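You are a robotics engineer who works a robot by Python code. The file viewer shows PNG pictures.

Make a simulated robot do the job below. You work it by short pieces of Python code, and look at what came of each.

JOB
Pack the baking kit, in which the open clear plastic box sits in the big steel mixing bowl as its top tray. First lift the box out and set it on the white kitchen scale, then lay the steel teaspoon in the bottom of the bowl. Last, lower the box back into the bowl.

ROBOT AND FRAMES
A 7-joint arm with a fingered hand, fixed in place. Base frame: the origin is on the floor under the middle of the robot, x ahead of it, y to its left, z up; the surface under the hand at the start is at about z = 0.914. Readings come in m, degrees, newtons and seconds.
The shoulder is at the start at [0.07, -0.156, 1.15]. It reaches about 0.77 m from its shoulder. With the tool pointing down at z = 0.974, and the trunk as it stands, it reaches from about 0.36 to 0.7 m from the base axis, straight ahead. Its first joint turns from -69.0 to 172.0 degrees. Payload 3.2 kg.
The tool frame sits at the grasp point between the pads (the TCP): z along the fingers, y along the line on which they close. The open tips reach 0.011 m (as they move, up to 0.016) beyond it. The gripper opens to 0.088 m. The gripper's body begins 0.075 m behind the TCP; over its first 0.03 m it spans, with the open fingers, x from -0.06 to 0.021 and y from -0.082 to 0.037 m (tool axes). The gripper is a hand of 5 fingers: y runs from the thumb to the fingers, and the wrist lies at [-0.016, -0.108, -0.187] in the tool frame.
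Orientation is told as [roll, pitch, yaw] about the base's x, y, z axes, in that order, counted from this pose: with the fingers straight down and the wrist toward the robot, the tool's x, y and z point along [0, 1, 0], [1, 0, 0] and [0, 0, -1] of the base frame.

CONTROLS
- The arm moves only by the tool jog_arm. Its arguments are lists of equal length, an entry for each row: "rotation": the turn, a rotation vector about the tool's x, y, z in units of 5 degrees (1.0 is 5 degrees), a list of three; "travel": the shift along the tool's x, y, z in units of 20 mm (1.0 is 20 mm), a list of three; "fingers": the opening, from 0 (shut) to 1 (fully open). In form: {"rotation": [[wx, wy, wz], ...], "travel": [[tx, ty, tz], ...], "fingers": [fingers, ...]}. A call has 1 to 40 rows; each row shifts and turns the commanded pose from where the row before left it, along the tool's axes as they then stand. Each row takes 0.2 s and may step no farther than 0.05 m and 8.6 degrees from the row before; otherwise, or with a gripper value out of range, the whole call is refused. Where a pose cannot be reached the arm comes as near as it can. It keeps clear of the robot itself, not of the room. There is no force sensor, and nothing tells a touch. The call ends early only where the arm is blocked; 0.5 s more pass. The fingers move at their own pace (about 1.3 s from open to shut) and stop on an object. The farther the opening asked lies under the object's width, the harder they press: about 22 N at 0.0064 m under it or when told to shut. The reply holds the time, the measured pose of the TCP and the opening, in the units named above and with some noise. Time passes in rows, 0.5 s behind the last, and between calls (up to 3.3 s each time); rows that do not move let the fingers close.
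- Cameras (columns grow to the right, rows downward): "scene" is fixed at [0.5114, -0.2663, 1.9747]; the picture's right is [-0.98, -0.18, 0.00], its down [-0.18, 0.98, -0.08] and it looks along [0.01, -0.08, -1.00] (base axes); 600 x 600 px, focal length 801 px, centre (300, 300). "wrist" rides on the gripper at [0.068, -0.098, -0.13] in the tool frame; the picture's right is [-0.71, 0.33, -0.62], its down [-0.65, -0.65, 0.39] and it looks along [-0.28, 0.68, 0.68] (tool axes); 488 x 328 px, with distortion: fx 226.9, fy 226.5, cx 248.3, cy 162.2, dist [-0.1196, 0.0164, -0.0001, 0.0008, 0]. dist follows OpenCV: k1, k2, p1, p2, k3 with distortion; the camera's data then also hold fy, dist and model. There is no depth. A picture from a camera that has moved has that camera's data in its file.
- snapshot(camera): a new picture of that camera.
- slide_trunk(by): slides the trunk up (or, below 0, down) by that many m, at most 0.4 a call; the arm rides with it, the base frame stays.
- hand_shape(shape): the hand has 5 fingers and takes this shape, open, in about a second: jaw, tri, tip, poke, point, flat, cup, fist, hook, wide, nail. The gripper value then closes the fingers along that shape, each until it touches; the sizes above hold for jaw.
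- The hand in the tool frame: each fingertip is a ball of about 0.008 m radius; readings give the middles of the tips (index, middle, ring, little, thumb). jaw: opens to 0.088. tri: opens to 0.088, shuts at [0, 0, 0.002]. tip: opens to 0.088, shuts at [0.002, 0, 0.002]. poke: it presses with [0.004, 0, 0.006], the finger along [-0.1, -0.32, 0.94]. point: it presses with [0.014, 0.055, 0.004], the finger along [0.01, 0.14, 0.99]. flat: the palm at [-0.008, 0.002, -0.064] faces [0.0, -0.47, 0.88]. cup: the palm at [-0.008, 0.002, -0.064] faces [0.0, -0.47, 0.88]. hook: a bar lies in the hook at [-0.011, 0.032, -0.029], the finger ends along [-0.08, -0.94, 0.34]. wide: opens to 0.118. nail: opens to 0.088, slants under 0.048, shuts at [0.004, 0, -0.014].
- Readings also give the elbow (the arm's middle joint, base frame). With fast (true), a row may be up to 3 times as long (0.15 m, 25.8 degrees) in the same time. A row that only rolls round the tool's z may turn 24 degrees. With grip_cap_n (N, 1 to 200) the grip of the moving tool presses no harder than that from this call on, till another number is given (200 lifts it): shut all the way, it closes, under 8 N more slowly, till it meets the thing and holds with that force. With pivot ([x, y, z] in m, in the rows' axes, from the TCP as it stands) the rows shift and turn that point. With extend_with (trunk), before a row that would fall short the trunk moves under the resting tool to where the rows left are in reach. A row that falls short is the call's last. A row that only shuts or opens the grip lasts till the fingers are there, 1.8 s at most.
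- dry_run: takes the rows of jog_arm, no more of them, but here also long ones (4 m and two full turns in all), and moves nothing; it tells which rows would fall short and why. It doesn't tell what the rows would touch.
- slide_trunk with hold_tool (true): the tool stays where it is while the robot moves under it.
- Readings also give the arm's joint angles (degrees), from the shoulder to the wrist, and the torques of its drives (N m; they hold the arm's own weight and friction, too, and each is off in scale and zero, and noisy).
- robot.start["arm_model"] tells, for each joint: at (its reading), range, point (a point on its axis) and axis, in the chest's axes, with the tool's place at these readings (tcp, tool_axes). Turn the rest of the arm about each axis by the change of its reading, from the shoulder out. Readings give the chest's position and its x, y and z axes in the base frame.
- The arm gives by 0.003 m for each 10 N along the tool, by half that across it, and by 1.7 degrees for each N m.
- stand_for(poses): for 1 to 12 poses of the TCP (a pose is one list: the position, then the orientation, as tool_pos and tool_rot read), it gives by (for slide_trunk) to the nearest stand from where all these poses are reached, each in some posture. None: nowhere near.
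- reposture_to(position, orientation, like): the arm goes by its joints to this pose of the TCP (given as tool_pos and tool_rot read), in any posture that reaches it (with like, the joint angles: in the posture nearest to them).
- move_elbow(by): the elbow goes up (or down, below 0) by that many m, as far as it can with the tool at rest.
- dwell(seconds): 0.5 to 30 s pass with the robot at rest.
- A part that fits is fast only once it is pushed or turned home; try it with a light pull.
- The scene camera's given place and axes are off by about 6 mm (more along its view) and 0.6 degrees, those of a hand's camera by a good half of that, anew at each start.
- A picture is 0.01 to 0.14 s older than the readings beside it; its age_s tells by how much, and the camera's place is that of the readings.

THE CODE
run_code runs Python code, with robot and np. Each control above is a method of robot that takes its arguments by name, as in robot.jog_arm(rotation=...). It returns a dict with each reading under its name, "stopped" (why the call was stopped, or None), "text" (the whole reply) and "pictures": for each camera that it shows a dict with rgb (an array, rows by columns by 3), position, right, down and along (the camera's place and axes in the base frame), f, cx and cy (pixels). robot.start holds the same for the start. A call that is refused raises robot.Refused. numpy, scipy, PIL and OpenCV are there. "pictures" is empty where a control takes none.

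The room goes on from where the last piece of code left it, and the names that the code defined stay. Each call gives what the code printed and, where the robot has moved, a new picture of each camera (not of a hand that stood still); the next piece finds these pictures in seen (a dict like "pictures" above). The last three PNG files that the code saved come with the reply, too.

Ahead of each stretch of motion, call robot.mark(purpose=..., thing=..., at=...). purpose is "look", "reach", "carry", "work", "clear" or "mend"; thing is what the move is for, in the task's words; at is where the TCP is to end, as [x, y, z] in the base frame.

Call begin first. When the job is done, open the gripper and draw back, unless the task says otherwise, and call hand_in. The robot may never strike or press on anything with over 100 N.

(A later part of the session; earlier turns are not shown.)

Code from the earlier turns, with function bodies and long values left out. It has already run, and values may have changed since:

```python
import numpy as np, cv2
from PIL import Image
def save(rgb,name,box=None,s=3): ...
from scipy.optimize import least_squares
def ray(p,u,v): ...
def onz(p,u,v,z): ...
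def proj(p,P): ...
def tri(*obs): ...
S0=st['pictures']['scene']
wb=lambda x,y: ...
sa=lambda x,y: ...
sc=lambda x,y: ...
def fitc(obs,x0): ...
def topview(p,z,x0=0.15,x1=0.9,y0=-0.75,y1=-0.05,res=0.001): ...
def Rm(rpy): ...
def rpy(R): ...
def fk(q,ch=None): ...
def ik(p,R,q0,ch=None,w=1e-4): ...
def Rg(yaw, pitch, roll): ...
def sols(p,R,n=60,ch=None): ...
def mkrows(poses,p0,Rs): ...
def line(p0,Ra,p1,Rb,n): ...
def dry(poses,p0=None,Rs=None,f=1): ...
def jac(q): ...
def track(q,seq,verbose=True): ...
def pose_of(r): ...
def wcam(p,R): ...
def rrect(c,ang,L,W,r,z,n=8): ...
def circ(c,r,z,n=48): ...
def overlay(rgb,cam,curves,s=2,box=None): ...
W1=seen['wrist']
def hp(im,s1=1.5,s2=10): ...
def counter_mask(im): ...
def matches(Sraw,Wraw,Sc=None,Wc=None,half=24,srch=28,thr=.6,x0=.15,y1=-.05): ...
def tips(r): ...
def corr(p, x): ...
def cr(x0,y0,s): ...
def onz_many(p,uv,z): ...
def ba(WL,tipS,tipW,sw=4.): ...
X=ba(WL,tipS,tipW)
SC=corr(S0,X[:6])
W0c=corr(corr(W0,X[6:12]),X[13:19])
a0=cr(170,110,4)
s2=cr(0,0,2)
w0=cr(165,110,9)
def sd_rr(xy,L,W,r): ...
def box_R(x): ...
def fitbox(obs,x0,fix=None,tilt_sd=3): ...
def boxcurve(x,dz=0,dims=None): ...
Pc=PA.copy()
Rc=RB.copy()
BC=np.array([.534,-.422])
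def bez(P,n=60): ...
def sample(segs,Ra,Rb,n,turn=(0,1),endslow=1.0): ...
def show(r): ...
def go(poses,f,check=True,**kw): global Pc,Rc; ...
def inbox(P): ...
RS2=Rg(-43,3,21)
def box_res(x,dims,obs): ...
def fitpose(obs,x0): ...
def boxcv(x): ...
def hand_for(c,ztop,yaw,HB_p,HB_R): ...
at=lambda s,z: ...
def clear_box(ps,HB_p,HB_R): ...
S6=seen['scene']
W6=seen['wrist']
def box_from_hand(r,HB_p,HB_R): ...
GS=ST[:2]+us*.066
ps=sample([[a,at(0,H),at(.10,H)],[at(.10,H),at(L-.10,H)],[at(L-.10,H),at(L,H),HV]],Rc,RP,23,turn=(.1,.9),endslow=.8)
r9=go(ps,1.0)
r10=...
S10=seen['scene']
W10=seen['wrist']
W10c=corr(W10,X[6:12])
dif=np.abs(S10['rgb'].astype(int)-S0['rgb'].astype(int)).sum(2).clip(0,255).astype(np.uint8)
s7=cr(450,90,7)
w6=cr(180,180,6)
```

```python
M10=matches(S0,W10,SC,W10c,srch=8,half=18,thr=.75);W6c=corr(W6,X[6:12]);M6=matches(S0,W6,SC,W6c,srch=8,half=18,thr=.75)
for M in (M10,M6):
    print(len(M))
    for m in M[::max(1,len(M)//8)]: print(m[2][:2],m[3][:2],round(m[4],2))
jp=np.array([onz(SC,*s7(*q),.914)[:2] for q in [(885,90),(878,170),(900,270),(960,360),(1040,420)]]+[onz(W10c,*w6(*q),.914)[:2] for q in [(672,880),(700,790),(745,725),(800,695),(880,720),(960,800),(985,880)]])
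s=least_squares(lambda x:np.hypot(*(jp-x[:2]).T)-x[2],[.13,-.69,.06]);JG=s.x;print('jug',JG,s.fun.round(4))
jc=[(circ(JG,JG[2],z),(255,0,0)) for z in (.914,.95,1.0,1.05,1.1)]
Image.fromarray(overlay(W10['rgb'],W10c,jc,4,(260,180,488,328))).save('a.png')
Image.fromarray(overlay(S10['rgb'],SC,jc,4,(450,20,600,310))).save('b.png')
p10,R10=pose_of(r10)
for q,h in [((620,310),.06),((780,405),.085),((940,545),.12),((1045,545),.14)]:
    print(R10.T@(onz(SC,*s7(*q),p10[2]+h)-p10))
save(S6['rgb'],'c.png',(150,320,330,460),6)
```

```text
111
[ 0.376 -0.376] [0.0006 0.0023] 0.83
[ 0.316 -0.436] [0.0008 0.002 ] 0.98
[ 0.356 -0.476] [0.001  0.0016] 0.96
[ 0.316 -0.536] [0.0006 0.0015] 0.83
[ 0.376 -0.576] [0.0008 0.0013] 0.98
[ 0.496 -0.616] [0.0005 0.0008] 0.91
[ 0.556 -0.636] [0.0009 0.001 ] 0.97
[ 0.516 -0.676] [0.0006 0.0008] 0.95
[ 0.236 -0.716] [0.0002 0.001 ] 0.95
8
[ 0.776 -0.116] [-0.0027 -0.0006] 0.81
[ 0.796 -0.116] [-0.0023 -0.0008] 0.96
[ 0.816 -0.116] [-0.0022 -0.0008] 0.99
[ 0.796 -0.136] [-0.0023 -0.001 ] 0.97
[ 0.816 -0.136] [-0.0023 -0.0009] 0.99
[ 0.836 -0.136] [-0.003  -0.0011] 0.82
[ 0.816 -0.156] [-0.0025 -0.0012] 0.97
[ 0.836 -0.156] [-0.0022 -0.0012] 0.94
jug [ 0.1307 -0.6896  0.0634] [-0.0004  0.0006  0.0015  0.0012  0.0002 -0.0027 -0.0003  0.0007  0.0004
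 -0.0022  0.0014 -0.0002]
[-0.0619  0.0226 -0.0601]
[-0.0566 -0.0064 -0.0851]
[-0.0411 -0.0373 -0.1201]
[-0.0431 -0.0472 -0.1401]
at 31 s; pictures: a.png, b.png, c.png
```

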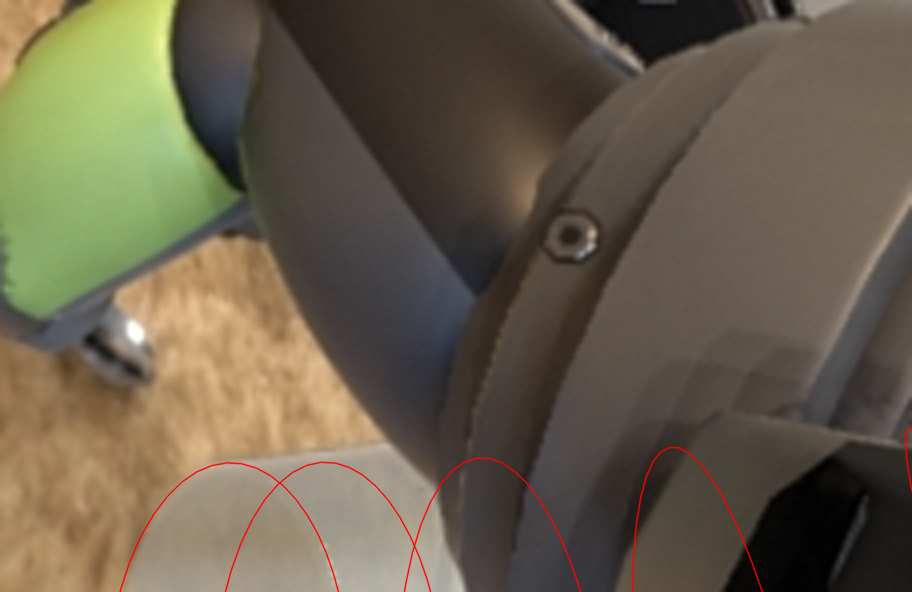

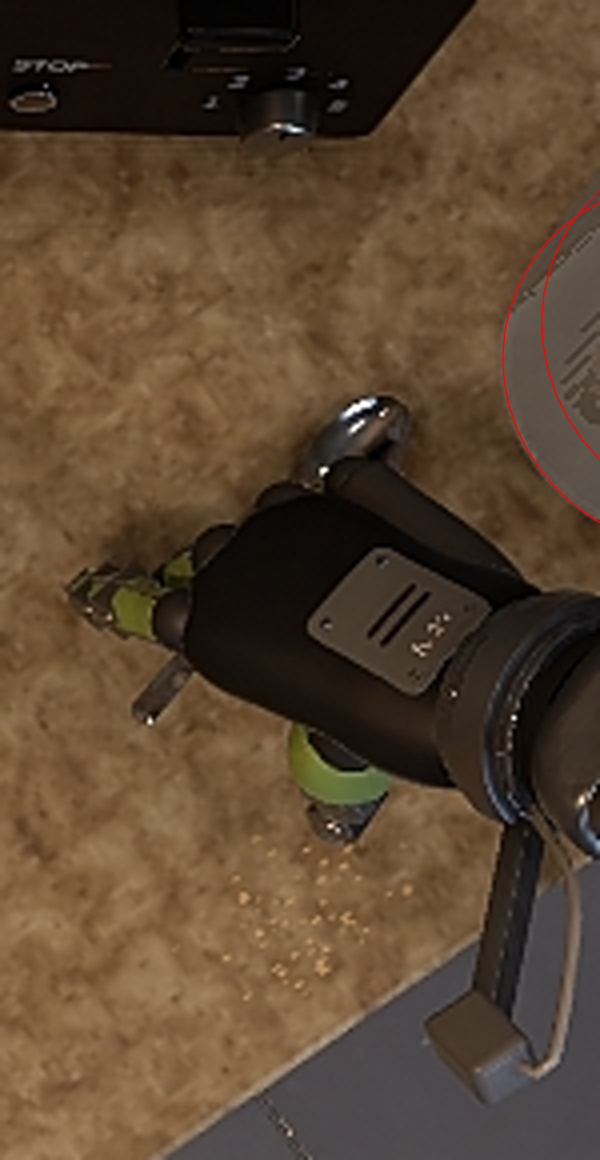

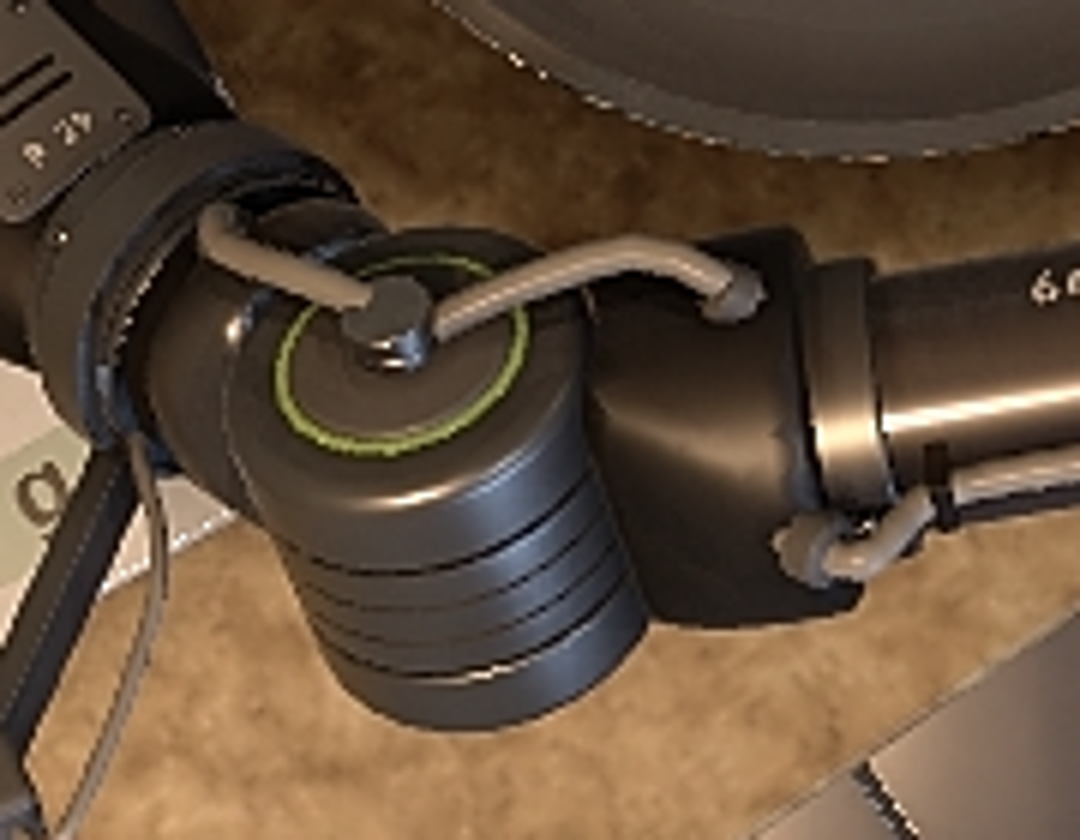

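```python
SE=np.array([.2941,-.5372]);ST=np.array([.2262,-.6568]);us=SE-ST;Ls=np.linalg.norm(us);us/=Ls;angS=np.degrees(np.arctan2(us[1],us[0]));print(Ls,angS)
GS=ST+us*.076;RP=Rg(angS-90,0,-7)
HV=np.r_[GS-us*.003,.930]
robot.mark(purpose='reach',thing='steel teaspoon',at=[*GS,.910])
ps=sample([[Pc,np.r_[HV[:2],.975],HV]],Rc,RP,7,turn=(0,.7),endslow=.7)
r11=go(ps,[.8,.62,.45,.3,.25,.25,.25],grip_cap_n=8)
print(tips(r11))
```

```text
0.13753025121768667 60.41530670243274
rows 7 max step 0.02 max turn 3.0
{'t': 33.3, 'stopped': None, 'tool_pos': [0.2616, -0.5925, 0.9292], 'tool_rot': [-6.7, 0.0, -29.6], 'gripper_width': 0.0225, 'fingertips': [[0.0033, 0.018, -0.0139], [-0.0098, -0.0011, -0.0405], [-0.0293, -0.0043, -0.048], [-0.0415, -0.007, -0.0529], [0.0013, -0.02, -0.0142]], 'joint angles': [123.1, 136.2, 75.8, 102.3, -114.5, -66.7, -5.9], 'joint torques': [-0.13, -5.82, 7.03, 3.44, 0.0, 0.85, 0.0], 'elbow': [-0.0621, -0.3499, 1.057], 'chest position': [-0.0005, -0.0017, 1.1493]}
err [-0.0006  0.0008 -0.0008] [ 0.2609 -0.1481 -0.0153]
[[ 0.2797 -0.5971  0.9426]
 [ 0.2582 -0.5963  0.9706]
 [ 0.2463 -0.6108  0.9803]
 [ 0.2382 -0.6195  0.9866]
 [ 0.2457 -0.5801  0.9432]]
at 33 s; pictures: scene, wrist
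```

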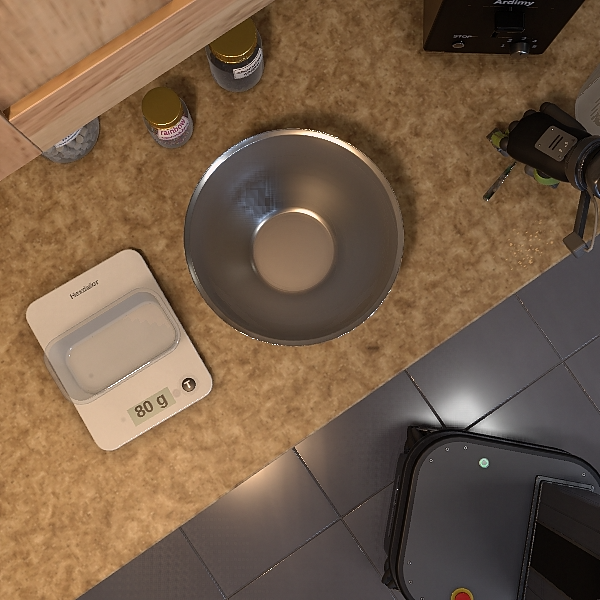

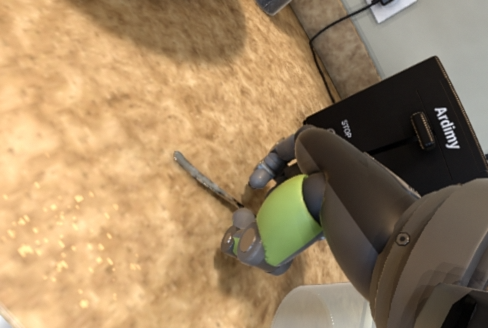

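```python
S11=seen['scene'];W11=seen['wrist'];W11c=corr(W11,X[6:12])
ln=[(np.array([[*SE,.917],[*ST,.921]]),(255,0,0))]+[(t[None],(255,0,255)) for t in tips(r11)[[0,4]]]
save(W11['rgb'],'a.png',(160,130,360,290),6)
Image.fromarray(overlay(W11['rgb'],W11c,ln,6,(160,130,360,290))).save('b.png')
Image.fromarray(overlay(S11['rgb'],SC,ln+jc[:1],5,(450,40,600,240))).save('c.png')
```

```text
at 33 s; pictures: a.png, b.png, c.png
```

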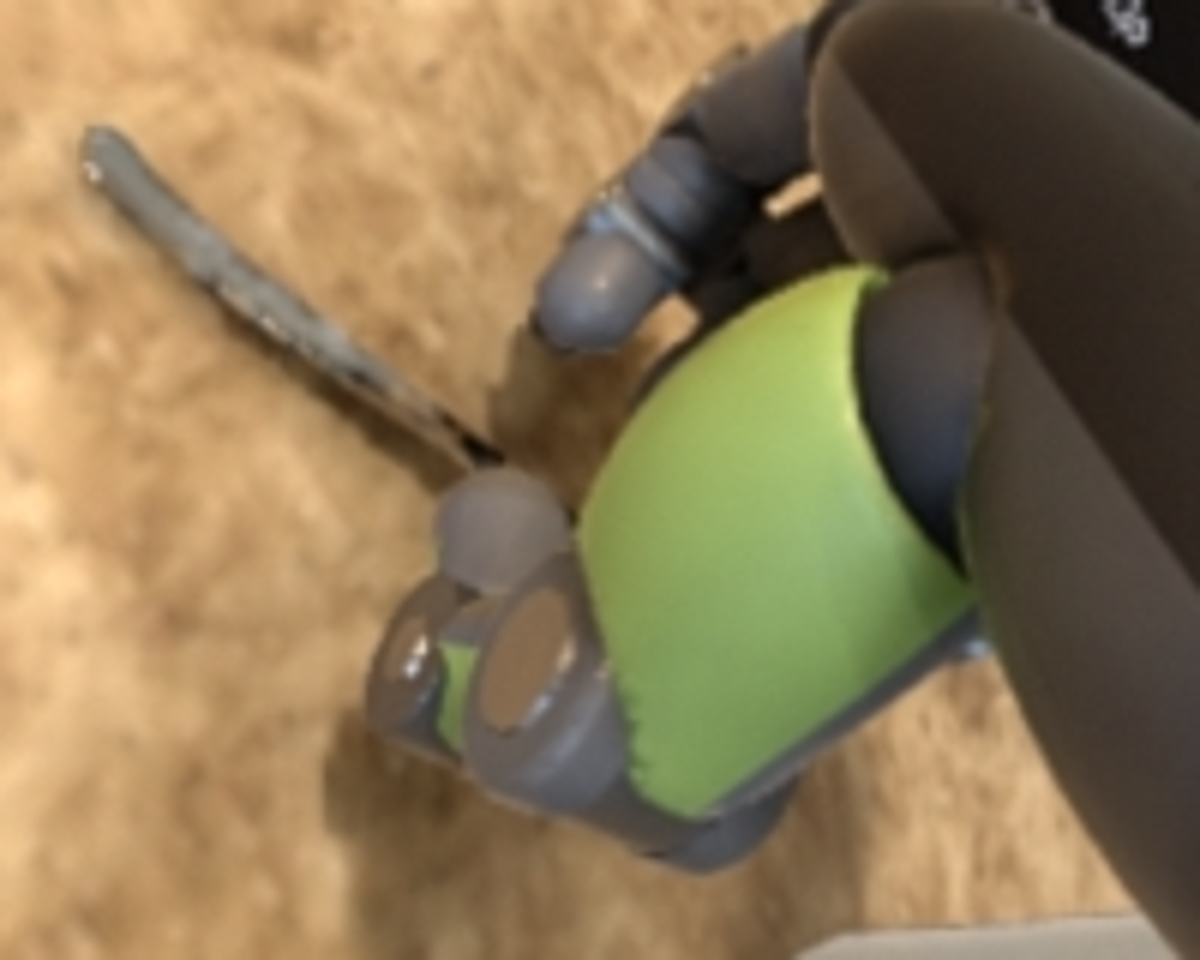

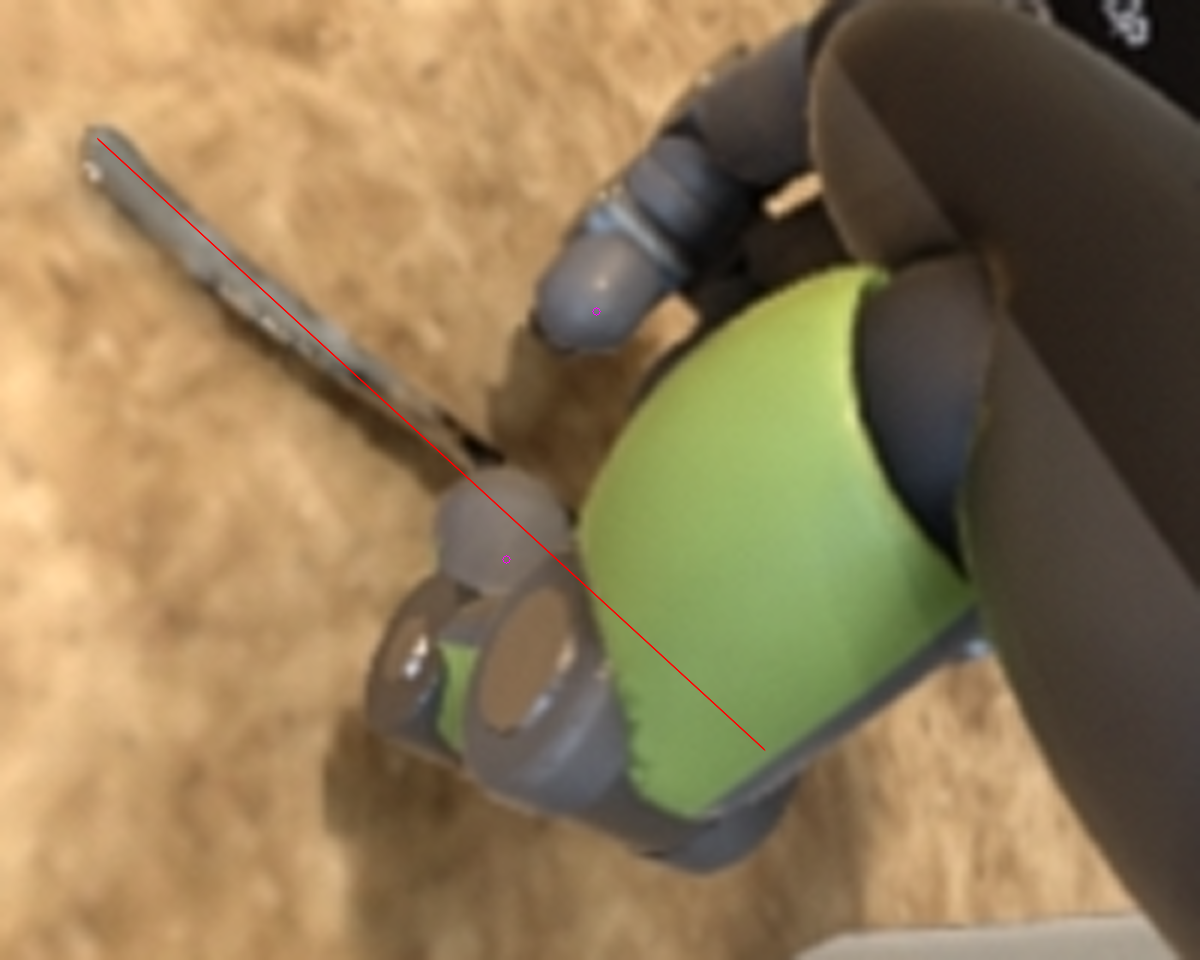

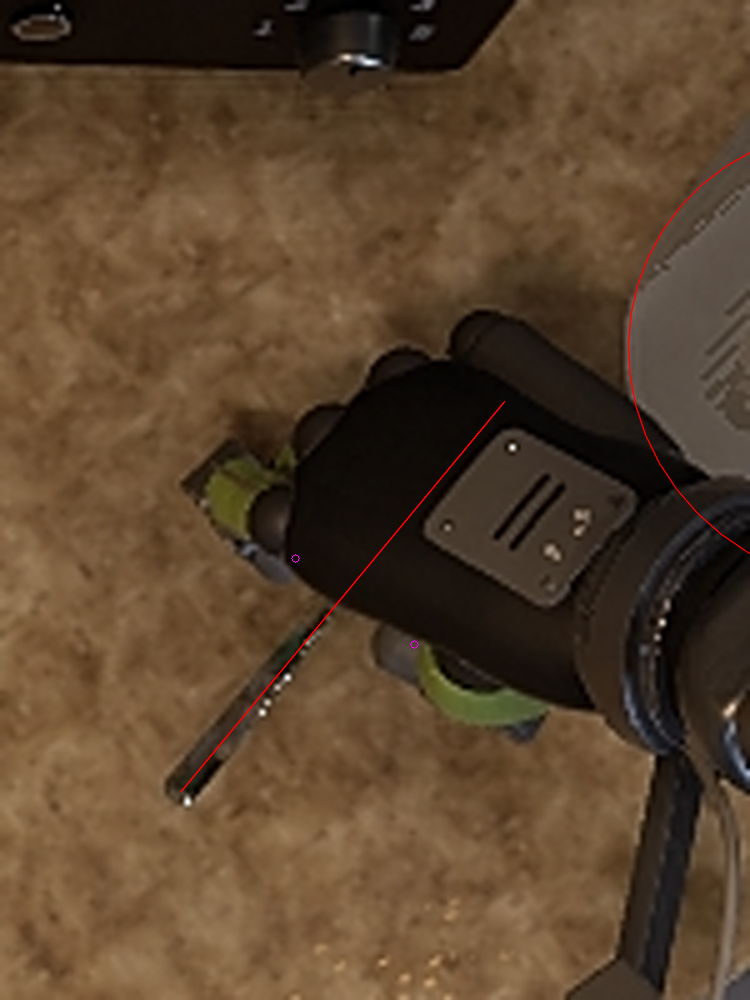

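```python
p0=Pc.copy();sh=np.r_[-us*.002,0]
ps=[(p0+sh*k-[0,0,dz],Rc) for k,dz in ((.4,.008),(.8,.015),(1,.019),(1,.0205))]
ps+=[ps[-1],ps[-1]]
r12=go(ps,[.25]*5+[0],grip_cap_n=5)
print(tips(r12))
```

```text
rows 6 max step 0.008 max turn 0.0
{'t': 36.0, 'stopped': None, 'tool_pos': [0.2609, -0.5956, 0.9112], 'tool_rot': [-6.7, 0.0, -29.6], 'gripper_width': 0.0017, 'fingertips': [[0.007, 0.0065, -0.0162], [-0.0102, -0.0024, -0.0415], [-0.0284, -0.0045, -0.0492], [-0.0421, -0.0074, -0.0545], [0.0018, -0.0122, -0.0141]], 'joint angles': [124.5, 137.1, 72.5, 101.0, -115.8, -64.0, -6.9], 'joint torques': [0.16, -6.07, 7.1, 3.54, 0.01, 0.77, 0.04], 'elbow': [-0.0586, -0.3441, 1.05], 'chest position': [-0.0004, -0.0018, 1.1494]}
err [-0.0004 -0.0005  0.0017] [ 0.2609 -0.1481 -0.0153]
[[ 0.2709 -0.5911  0.9265]
 [ 0.2562 -0.599   0.9536]
 [ 0.2459 -0.6129  0.9634]
 [ 0.237  -0.6228  0.9702]
 [ 0.252  -0.5866  0.925 ]]
at 36 s; pictures: scene, wrist
```

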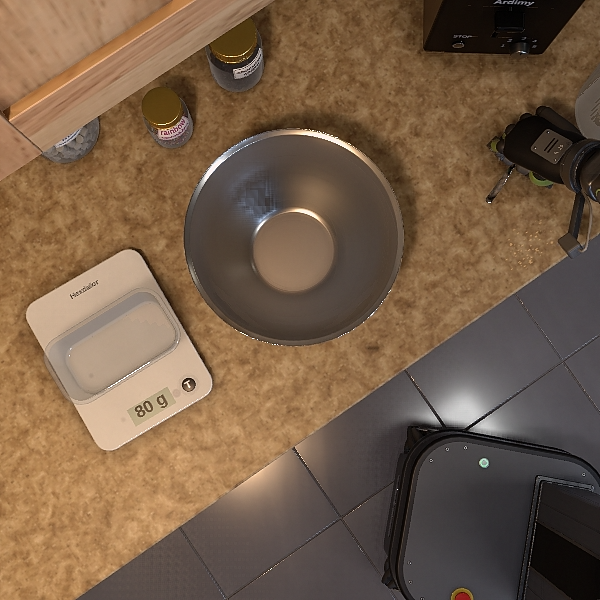

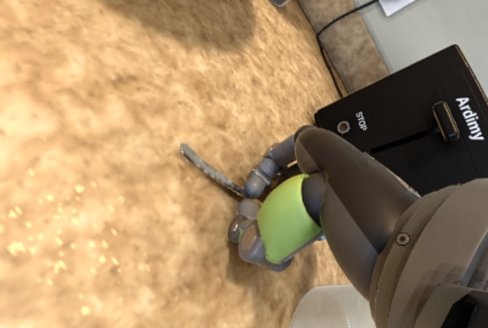

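```python
S12=seen['scene'];W12=seen['wrist'];W12c=corr(W12,X[6:12])
save(W12['rgb'],'a.png',(160,110,360,290),6)
save(S12['rgb'],'b.png',(460,90,600,230),7)
```

```text
at 36 s; pictures: a.png, b.png
```

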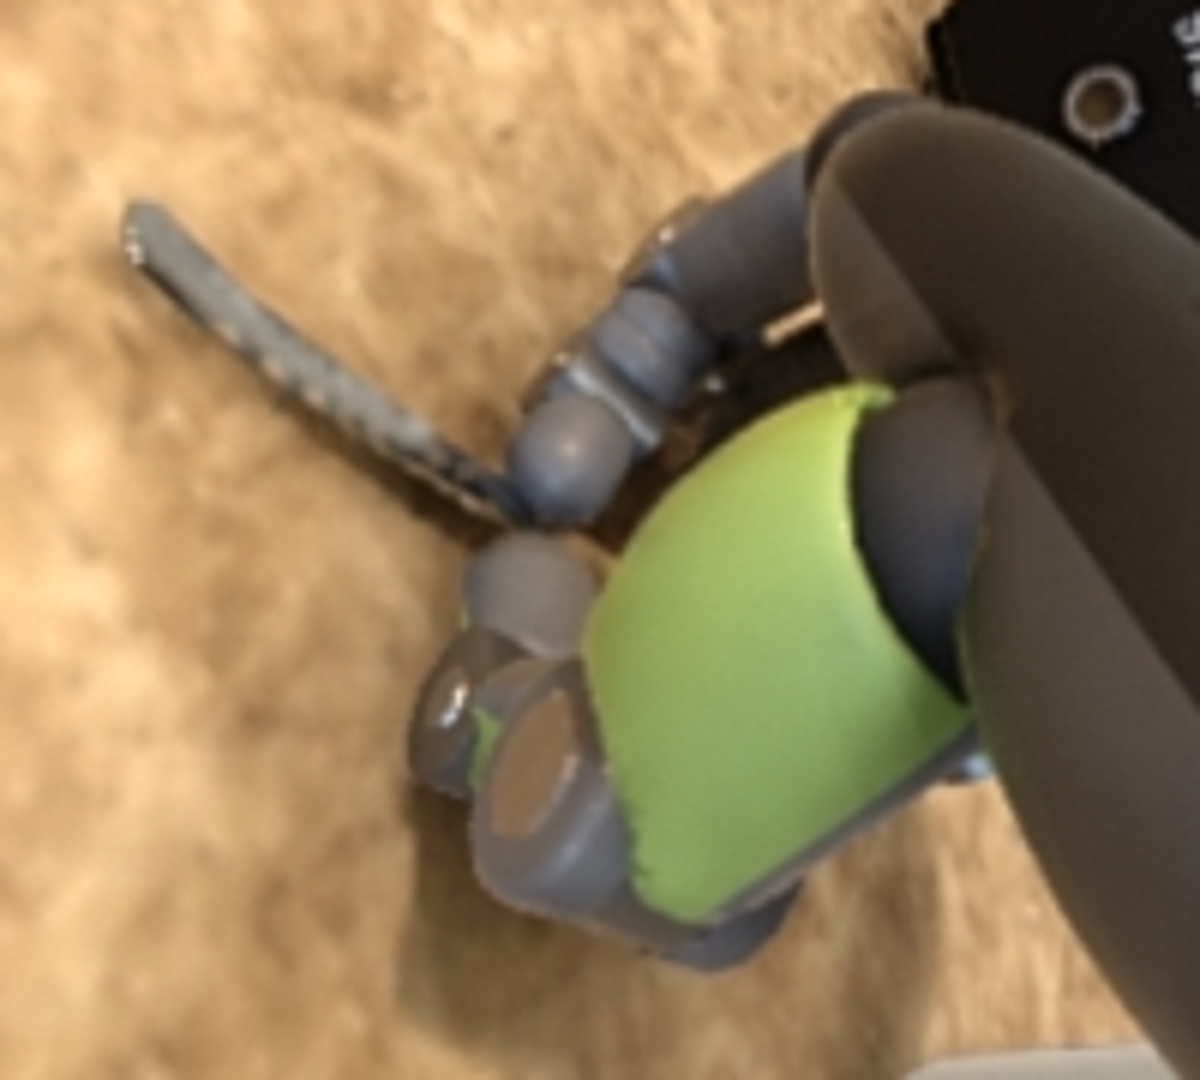

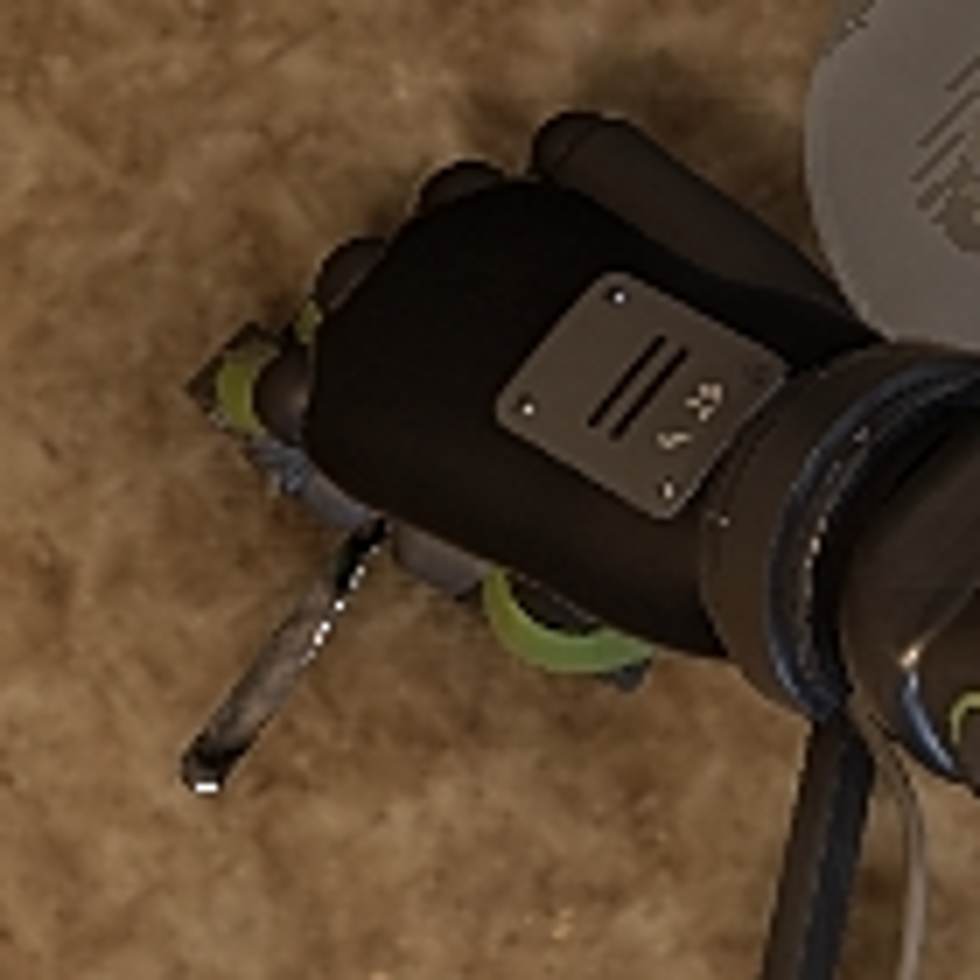

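```python
robot.mark(purpose='carry',thing='steel teaspoon',at=[*BC,.925])
p0=Pc.copy()
r13=go([(p0+[0,0,dz],Rc) for dz in (.006,.014,.022,.030,.038,.046)],0.0)
```

```text
rows 6 max step 0.008 max turn 0.0
{'t': 37.6, 'stopped': None, 'tool_pos': [0.2617, -0.5945, 0.9554], 'tool_rot': [-6.7, 0.2, -29.5], 'gripper_width': 0.0009, 'fingertips': [[0.0071, 0.0063, -0.0164], [-0.0098, -0.0002, -0.0483], [-0.0279, -0.004, -0.0543], [-0.0418, -0.0058, -0.0586], [0.0018, -0.0122, -0.0141]], 'joint angles': [122.7, 134.5, 79.8, 102.2, -113.0, -70.4, -6.1], 'joint torques': [-0.25, -6.69, 7.24, 2.66, 0.05, 0.71, 0.04], 'elbow': [-0.0542, -0.3524, 1.0614], 'chest position': [-0.0004, -0.0017, 1.1494]}
err [ 0.0004  0.0006 -0.0001] [0.3596 0.0261 0.0842]
at 38 s; pictures: scene, wrist
```

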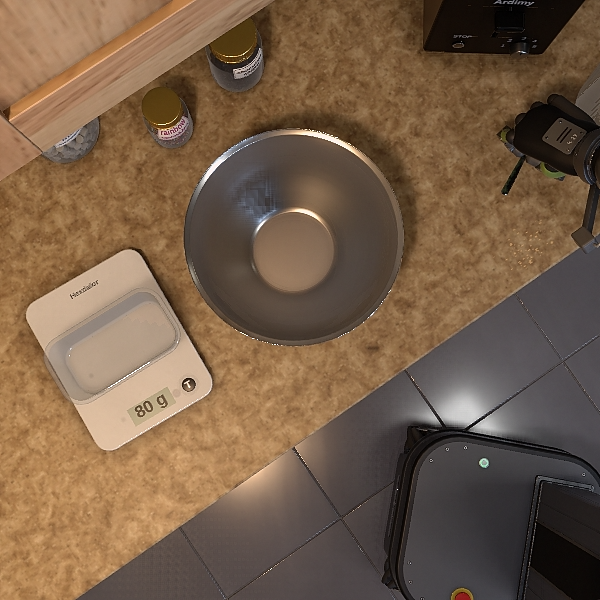

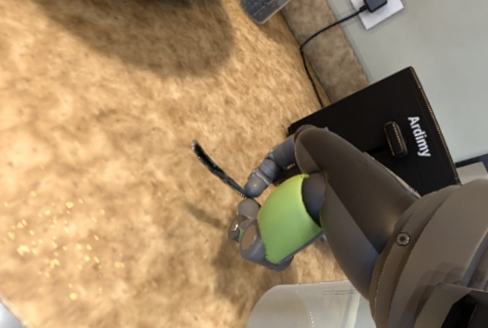

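```python
S13=seen['scene'];W13=seen['wrist'];W13c=corr(W13,X[6:12])
save(W13['rgb'],'a.png',(160,110,360,290),6)
save(S13['rgb'],'b.png',(460,90,600,230),7)
```

```text
at 38 s; pictures: a.png, b.png
```

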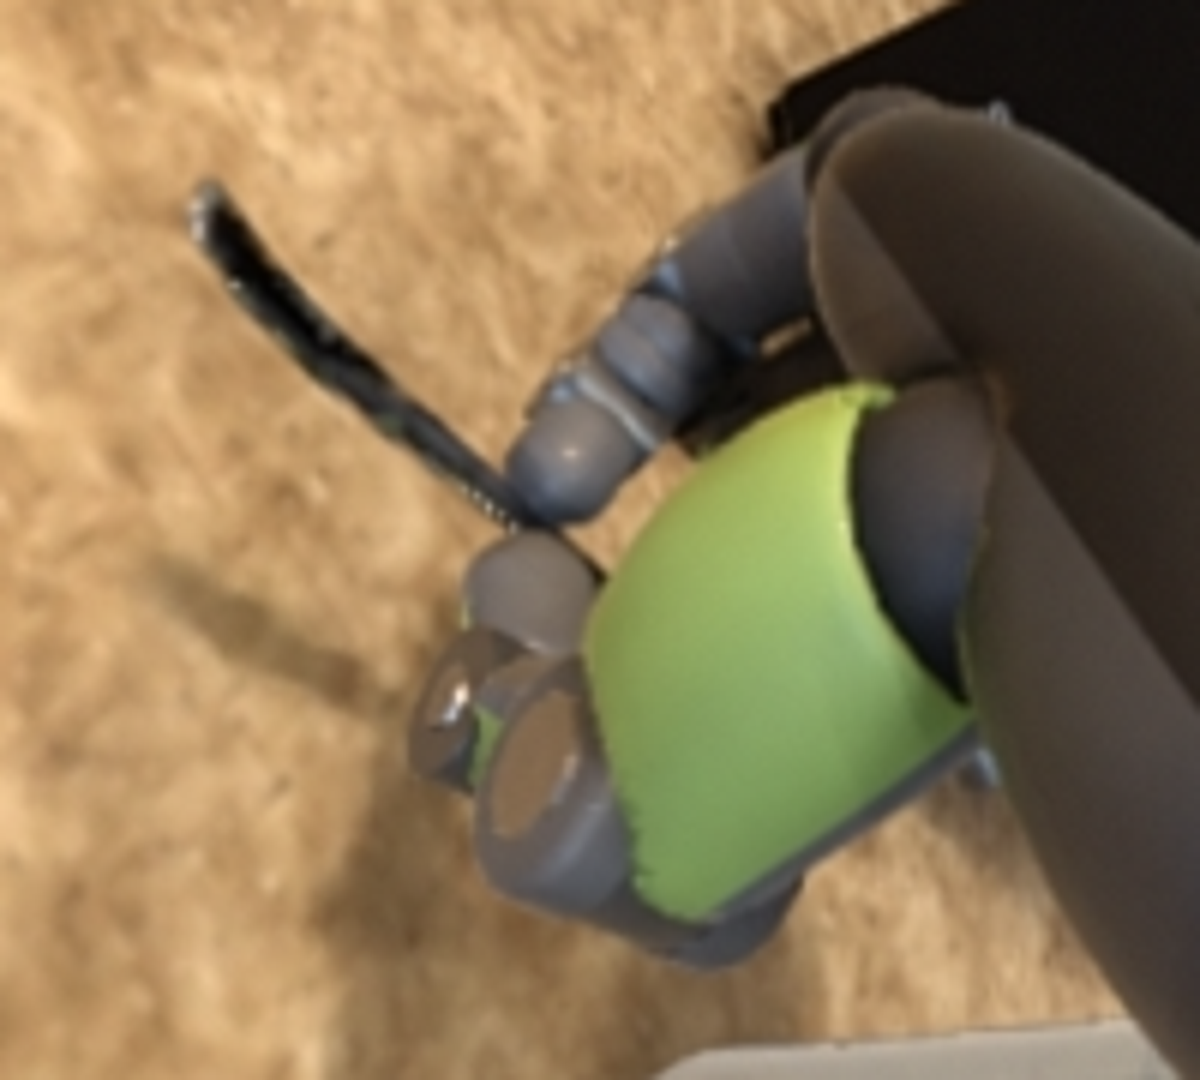

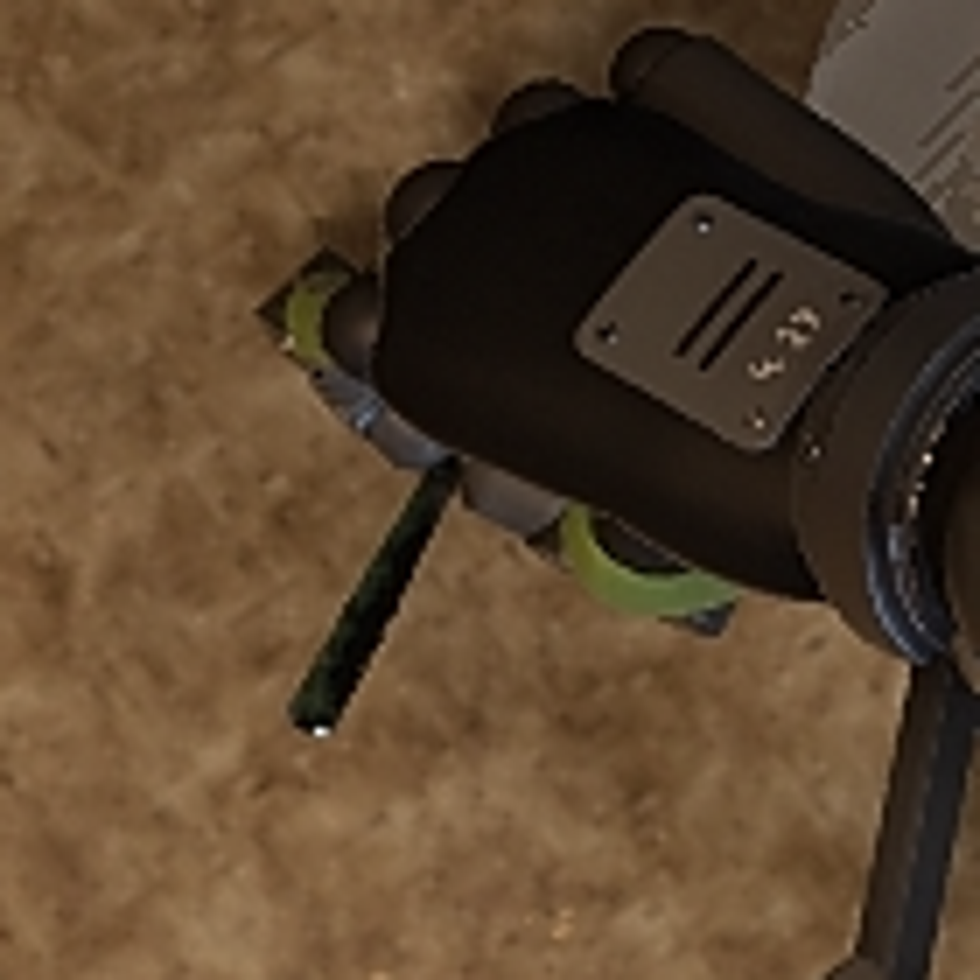

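```python
w6b=cr(160,110,6);s7b=cr(460,90,7)
p13,R13=pose_of(r13);p12,R12=pose_of(r12)
for (Wc,a,b,p,R) in [(W12c,(138,228),(203,778),p12,R12),(W13c,(203,205),(310,724),p13,R13)]:
    P,e=tri((Wc,*w6b(*a)),(SC,*s7b(*b)));print('end',P,e,'tool',R.T@(P-p))
# profile of the lying spoon from W11 on its vertical plane
w6a=cr(160,130,6);nS=np.r_[us[1],-us[0],0]
def onplane(cam,uv,P0,n):
    o,d=ray(cam,*uv);return o+d*((P0-o)@n)/(d@n)
for q in [(92,150),(140,195),(200,252),(270,308),(350,367),(420,413),(480,452)]:
    P=onplane(W11c,w6a(*q),np.r_[SE,0],nS);print('lying: from end',((SE-P[:2])@us).round(4),'z',P[2].round(4))
# held spoon: plane through end and pinch
E13=tri((W13c,*w6b(203,205)),(SC,*s7b(310,724)))[0];G13=tri((W13c,*w6b(500,497)),(SC,*s7b(447,468)))[0];print('near pinch',G13,R13.T@(G13-p13))
u13=(E13-G13)[:2];u13/=np.linalg.norm(u13);n13=np.r_[u13[1],-u13[0],0];print('dir',np.degrees(np.arctan2(u13[1],u13[0])))
for q in [(203,205),(250,270),(320,350),(400,422),(500,497),(590,565)]:
    P=onplane(W13c,w6b(*q),E13,n13);print('held: from end',((E13-P)[:2]@u13).round(4),'z',P[2].round(4))
# bowl now
bs2=[a0(*q) for q in [(56,510),(490,72),(935,520),(500,944)]]
save(S13['rgb'],'a.png',(170,110,420,360),4)
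prof=[(.053,.915),(.073,.936),(.09,.957),(.105,.985),(.117,1.015),(.123,1.035)]
Image.fromarray(overlay(W10['rgb'],W10c,[(circ([.5335,-.421],r_+.001,z_,90),(255,0,0)) for r_,z_ in prof],4,(30,0,290,110))).save('b.png')
snap=robot.snapshot(camera='wrist')['pictures']['wrist'];save(snap['rgb'],'c.png',(160,110,360,290),6)
```

```text
end [ 0.2891 -0.5352  0.9151] [0.0006, 0.0006] tool [ 0.0656 -0.0053 -0.0116]
end [ 0.2851 -0.532   0.9793] [0.0008, 0.0008] tool [ 0.0626 -0.0105 -0.0314]
lying: from end 0.0008 z 0.9145
lying: from end 0.0089 z 0.9147
lying: from end 0.0193 z 0.9148
lying: from end 0.0306 z 0.9166
lying: from end 0.0433 z 0.9195
lying: from end 0.0538 z 0.9229
lying: from end 0.0628 z 0.9259
near pinch [ 0.267  -0.5841  0.969 ] [ 0.01   -0.0006 -0.0149]
dir 70.8448260899039
held: from end 0.0008 z 0.9796
held: from end 0.0096 z 0.9757
held: from end 0.0224 z 0.9718
held: from end 0.0362 z 0.9697
held: from end 0.0531 z 0.9693
held: from end 0.0702 z 0.9687
at 38 s; pictures: a.png, b.png, c.png
```

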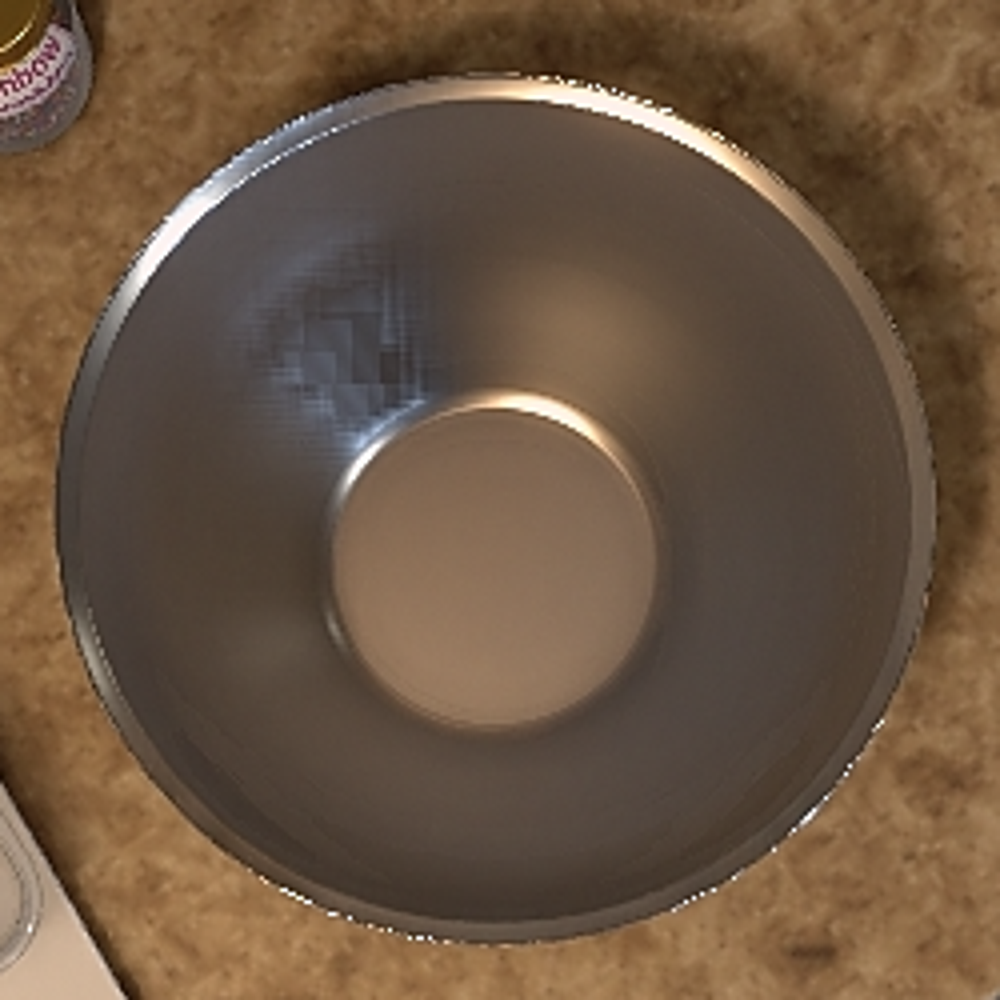

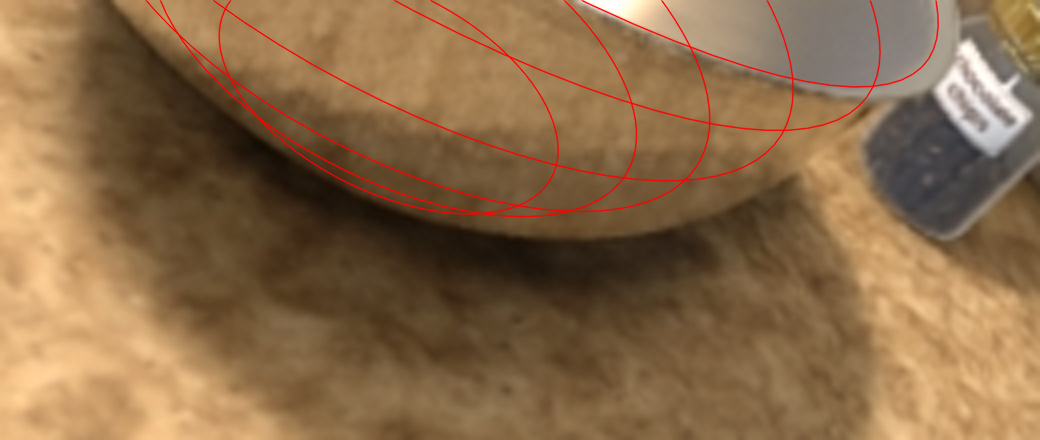

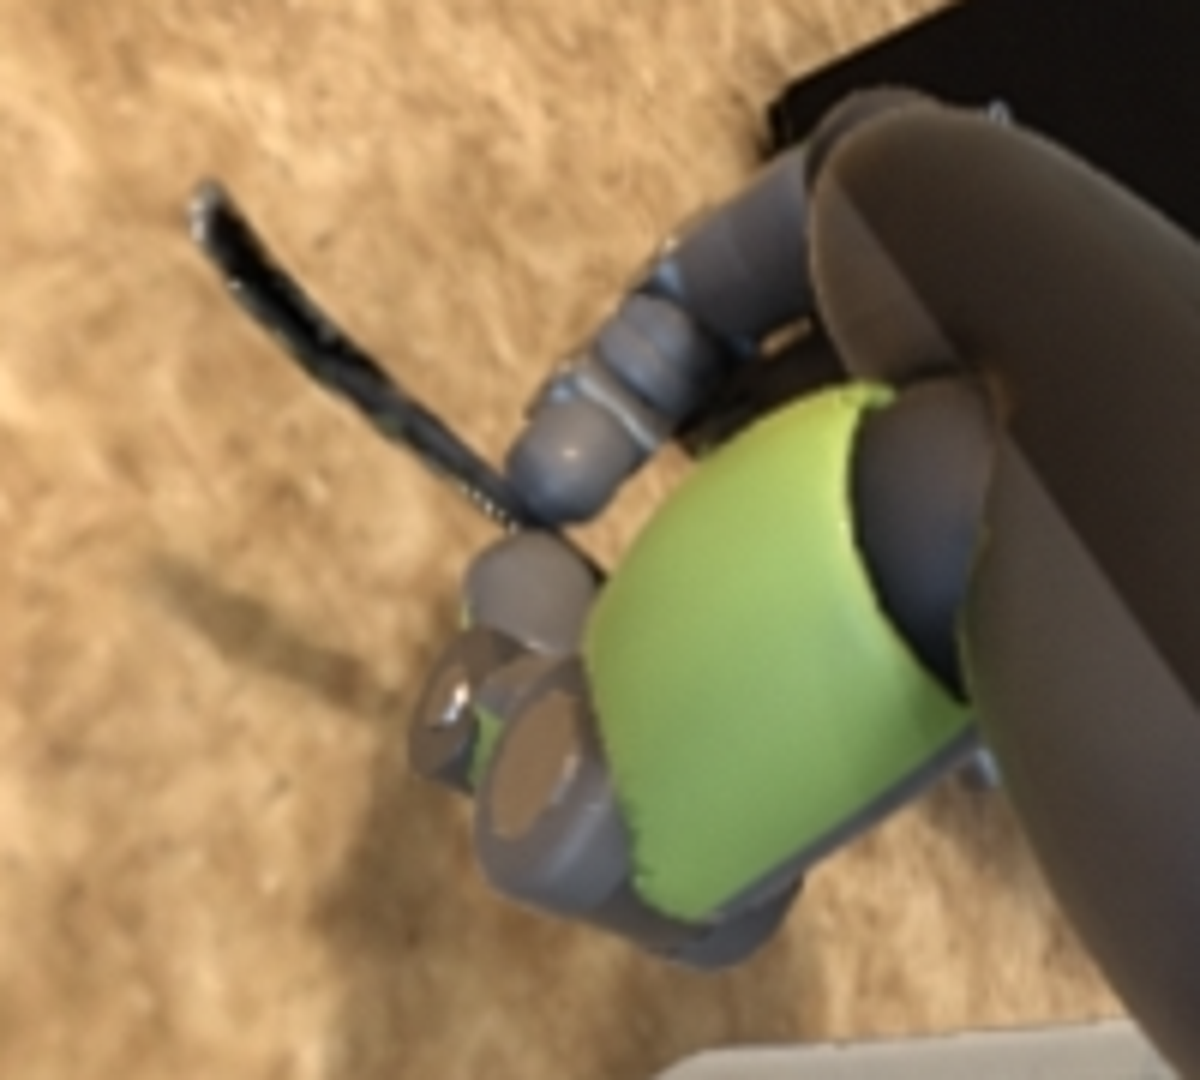

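```python
sil=cr(30,0,4);BC2=np.array([.5333,-.4208])
pts=[(W10c,sil(*q)) for q in [(112,3),(190,80),(280,148),(370,195),(470,226),(570,239),(660,232),(740,205),(800,172),(860,115)]]+[(W0c,w0(*q)) for q in [(83,480),(95,580),(140,680),(220,780),(330,860)]]
zs=np.arange(.914,1.036,.005);env=np.full(len(zs),9.)
for cam,uv in pts:
    env=np.minimum(env,[np.hypot(*(onz(cam,*uv,z)[:2]-BC2)) for z in zs])
print(np.c_[zs,env].round(4).tolist())
HS=[((.071,-.106,-.138),.022,'cam'),((.04,-.095,-.145),.012,'bracket'),((-.016,-.062,-.128),.038,'ring'),((-.016,-.108,-.187),.05,'wrist'),((-.05,.022,-.065),.013,'kn'),((.012,.027,-.075),.013,'kn2'),((-.045,.03,-.035),.011,'pip'),((.008,.04,-.04),.011,'ipip'),((-.01,.035,-.025),.011,'mpip'),((0,-.04,-.022),.011,'tip'),((0,-.047,-.045),.014,'tmcp'),((.005,-.05,-.085),.025,'tb')]
wall=np.r_[np.c_[np.linspace(0,.053,20),np.full(20,.916)],np.c_[np.minimum(env,.123)-.003,zs][2:],[[.125,1.038],[.129,1.038]]]
def clr(p,R,HS=HS):
    return {n:round(float(np.hypot(wall[:,0]-np.hypot(*((p+R@c)[:2]-BC2)),wall[:,1]-(p+R@c)[2]).min()-r),3) for c,r,n in HS}
PIN=np.array([.0045,-.002,-.0148]);END=np.array([.0626,-.0105,-.0314])
for yaw,pit,rol in [(30,-15,0),(30,-18,0),(20,-18,0),(30,-15,3),(10,-15,0)]:
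    R=Rg(yaw,pit,rol);e=R@(END-PIN);ue=e[:2]/np.linalg.norm(e[:2])
    p=np.r_[BC2+ue*.016,.936]-R@PIN
    print(yaw,pit,rol,'spoon dir',np.degrees(np.arctan2(ue[1],ue[0])).round(),p,clr(p,R))
    print(dry([([.275,-.58,1.06],Rc),([.36,-.52,1.11],Rg((yaw-30)/2,pit/2,-3)),([p[0],p[1],1.10],R),(p,R),([p[0],p[1],1.08],R),([.70,-.27,1.1],RS2),([.728,-.255,.98],RS2)],f=0)[:200])
```

```text
[[0.914, 0.0537], [0.919, 0.0594], [0.924, 0.0651], [0.929, 0.0708], [0.934, 0.0763], [0.939, 0.0803], [0.944, 0.0831], [0.949, 0.0859], [0.954, 0.0887], [0.959, 0.0915], [0.964, 0.0943], [0.969, 0.0971], [0.974, 0.0999], [0.979, 0.1027], [0.984, 0.105], [0.989, 0.1074], [0.994, 0.1098], [0.999, 0.1122], [1.004, 0.1147], [1.009, 0.1172], [1.014, 0.1197], [1.019, 0.1213], [1.024, 0.1236], [1.029, 0.127], [1.034, 0.13]]
30 -15 0 spoon dir 124.0 [ 0.525  -0.4124  0.9212] {'cam': 0.025, 'bracket': 0.055, 'ring': 0.056, 'wrist': 0.063, 'kn': 0.028, 'kn2': 0.035, 'pip': 0.016, 'ipip': 0.016, 'mpip': 0.009, 'tip': 0.026, 'tmcp': 0.038, 'tb': 0.051}
every row is in reach
fingertips at the last pose, as now bent (base frame): [[0.731, -0.259, 0.997], [0.708, -0.273, 1.021], [0.692, -0.284, 1.02], [0.68, -0.293, 1.019], [0.717, -0.249, 0.993]]
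30 -18 0 spoon dir 123.0 [ 0.5245 -0.4126  0.9213] {'cam': 0.03, 'bracket': 0.061, 'ring': 0.063, 'wrist': 0.072, 'kn': 0.026, 'kn2': 0.032, 'pip': 0.014, 'ipip': 0.014, 'mpip': 0.007, 'tip': 0.028, 'tmcp': 0.041, 'tb': 0.055}
every row is in reach
fingertips at the last pose, as now bent (base frame): [[0.731, -0.259, 0.997], [0.708, -0.273, 1.021], [0.692, -0.284, 1.02], [0.68, -0.293, 1.019], [0.717, -0.249, 0.993]]
20 -18 0 spoon dir 113.0 [ 0.5261 -0.4112  0.9213] {'cam': 0.03, 'bracket': 0.061, 'ring': 0.063, 'wrist': 0.072, 'kn': 0.026, 'kn2': 0.032, 'pip': 0.014, 'ipip': 0.014, 'mpip': 0.007, 'tip': 0.028, 'tmcp': 0.041, 'tb': 0.055}
every row is in reach
fingertips at the last pose, as now bent (base frame): [[0.732, -0.259, 0.997], [0.708, -0.273, 1.021], [0.692, -0.284, 1.02], [0.68, -0.293, 1.019], [0.717, -0.249, 0.993]]
30 -15 3 spoon dir 124.0 [ 0.5246 -0.4117  0.921 ] {'cam': 0.03, 'bracket': 0.06, 'ring': 0.054, 'wrist': 0.061, 'kn': 0.025, 'kn2': 0.037, 'pip': 0.014, 'ipip': 0.016, 'mpip': 0.009, 'tip': 0.026, 'tmcp': 0.039, 'tb': 0.052}
every row is in reach
fingertips at the last pose, as now bent (base frame): [[0.732, -0.259, 0.997], [0.708, -0.273, 1.021], [0.692, -0.284, 1.02], [0.68, -0.293, 1.019], [0.717, -0.249, 0.993]]
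10 -15 0 spoon dir 104.0 [ 0.5284 -0.41    0.9212] {'cam': 0.025, 'bracket': 0.055, 'ring': 0.056, 'wrist': 0.063, 'kn': 0.028, 'kn2': 0.035, 'pip': 0.016, 'ipip': 0.016, 'mpip': 0.009, 'tip': 0.026, 'tmcp': 0.038, 'tb': 0.051}
every row is in reach
fingertips at the last pose, as now bent (base frame): [[0.732, -0.259, 0.997], [0.708, -0.273, 1.021], [0.692, -0.284, 1.02], [0.68, -0.293, 1.019], [0.717, -0.249, 0.993]]
at 38 s; pictures: scene, wrist
```

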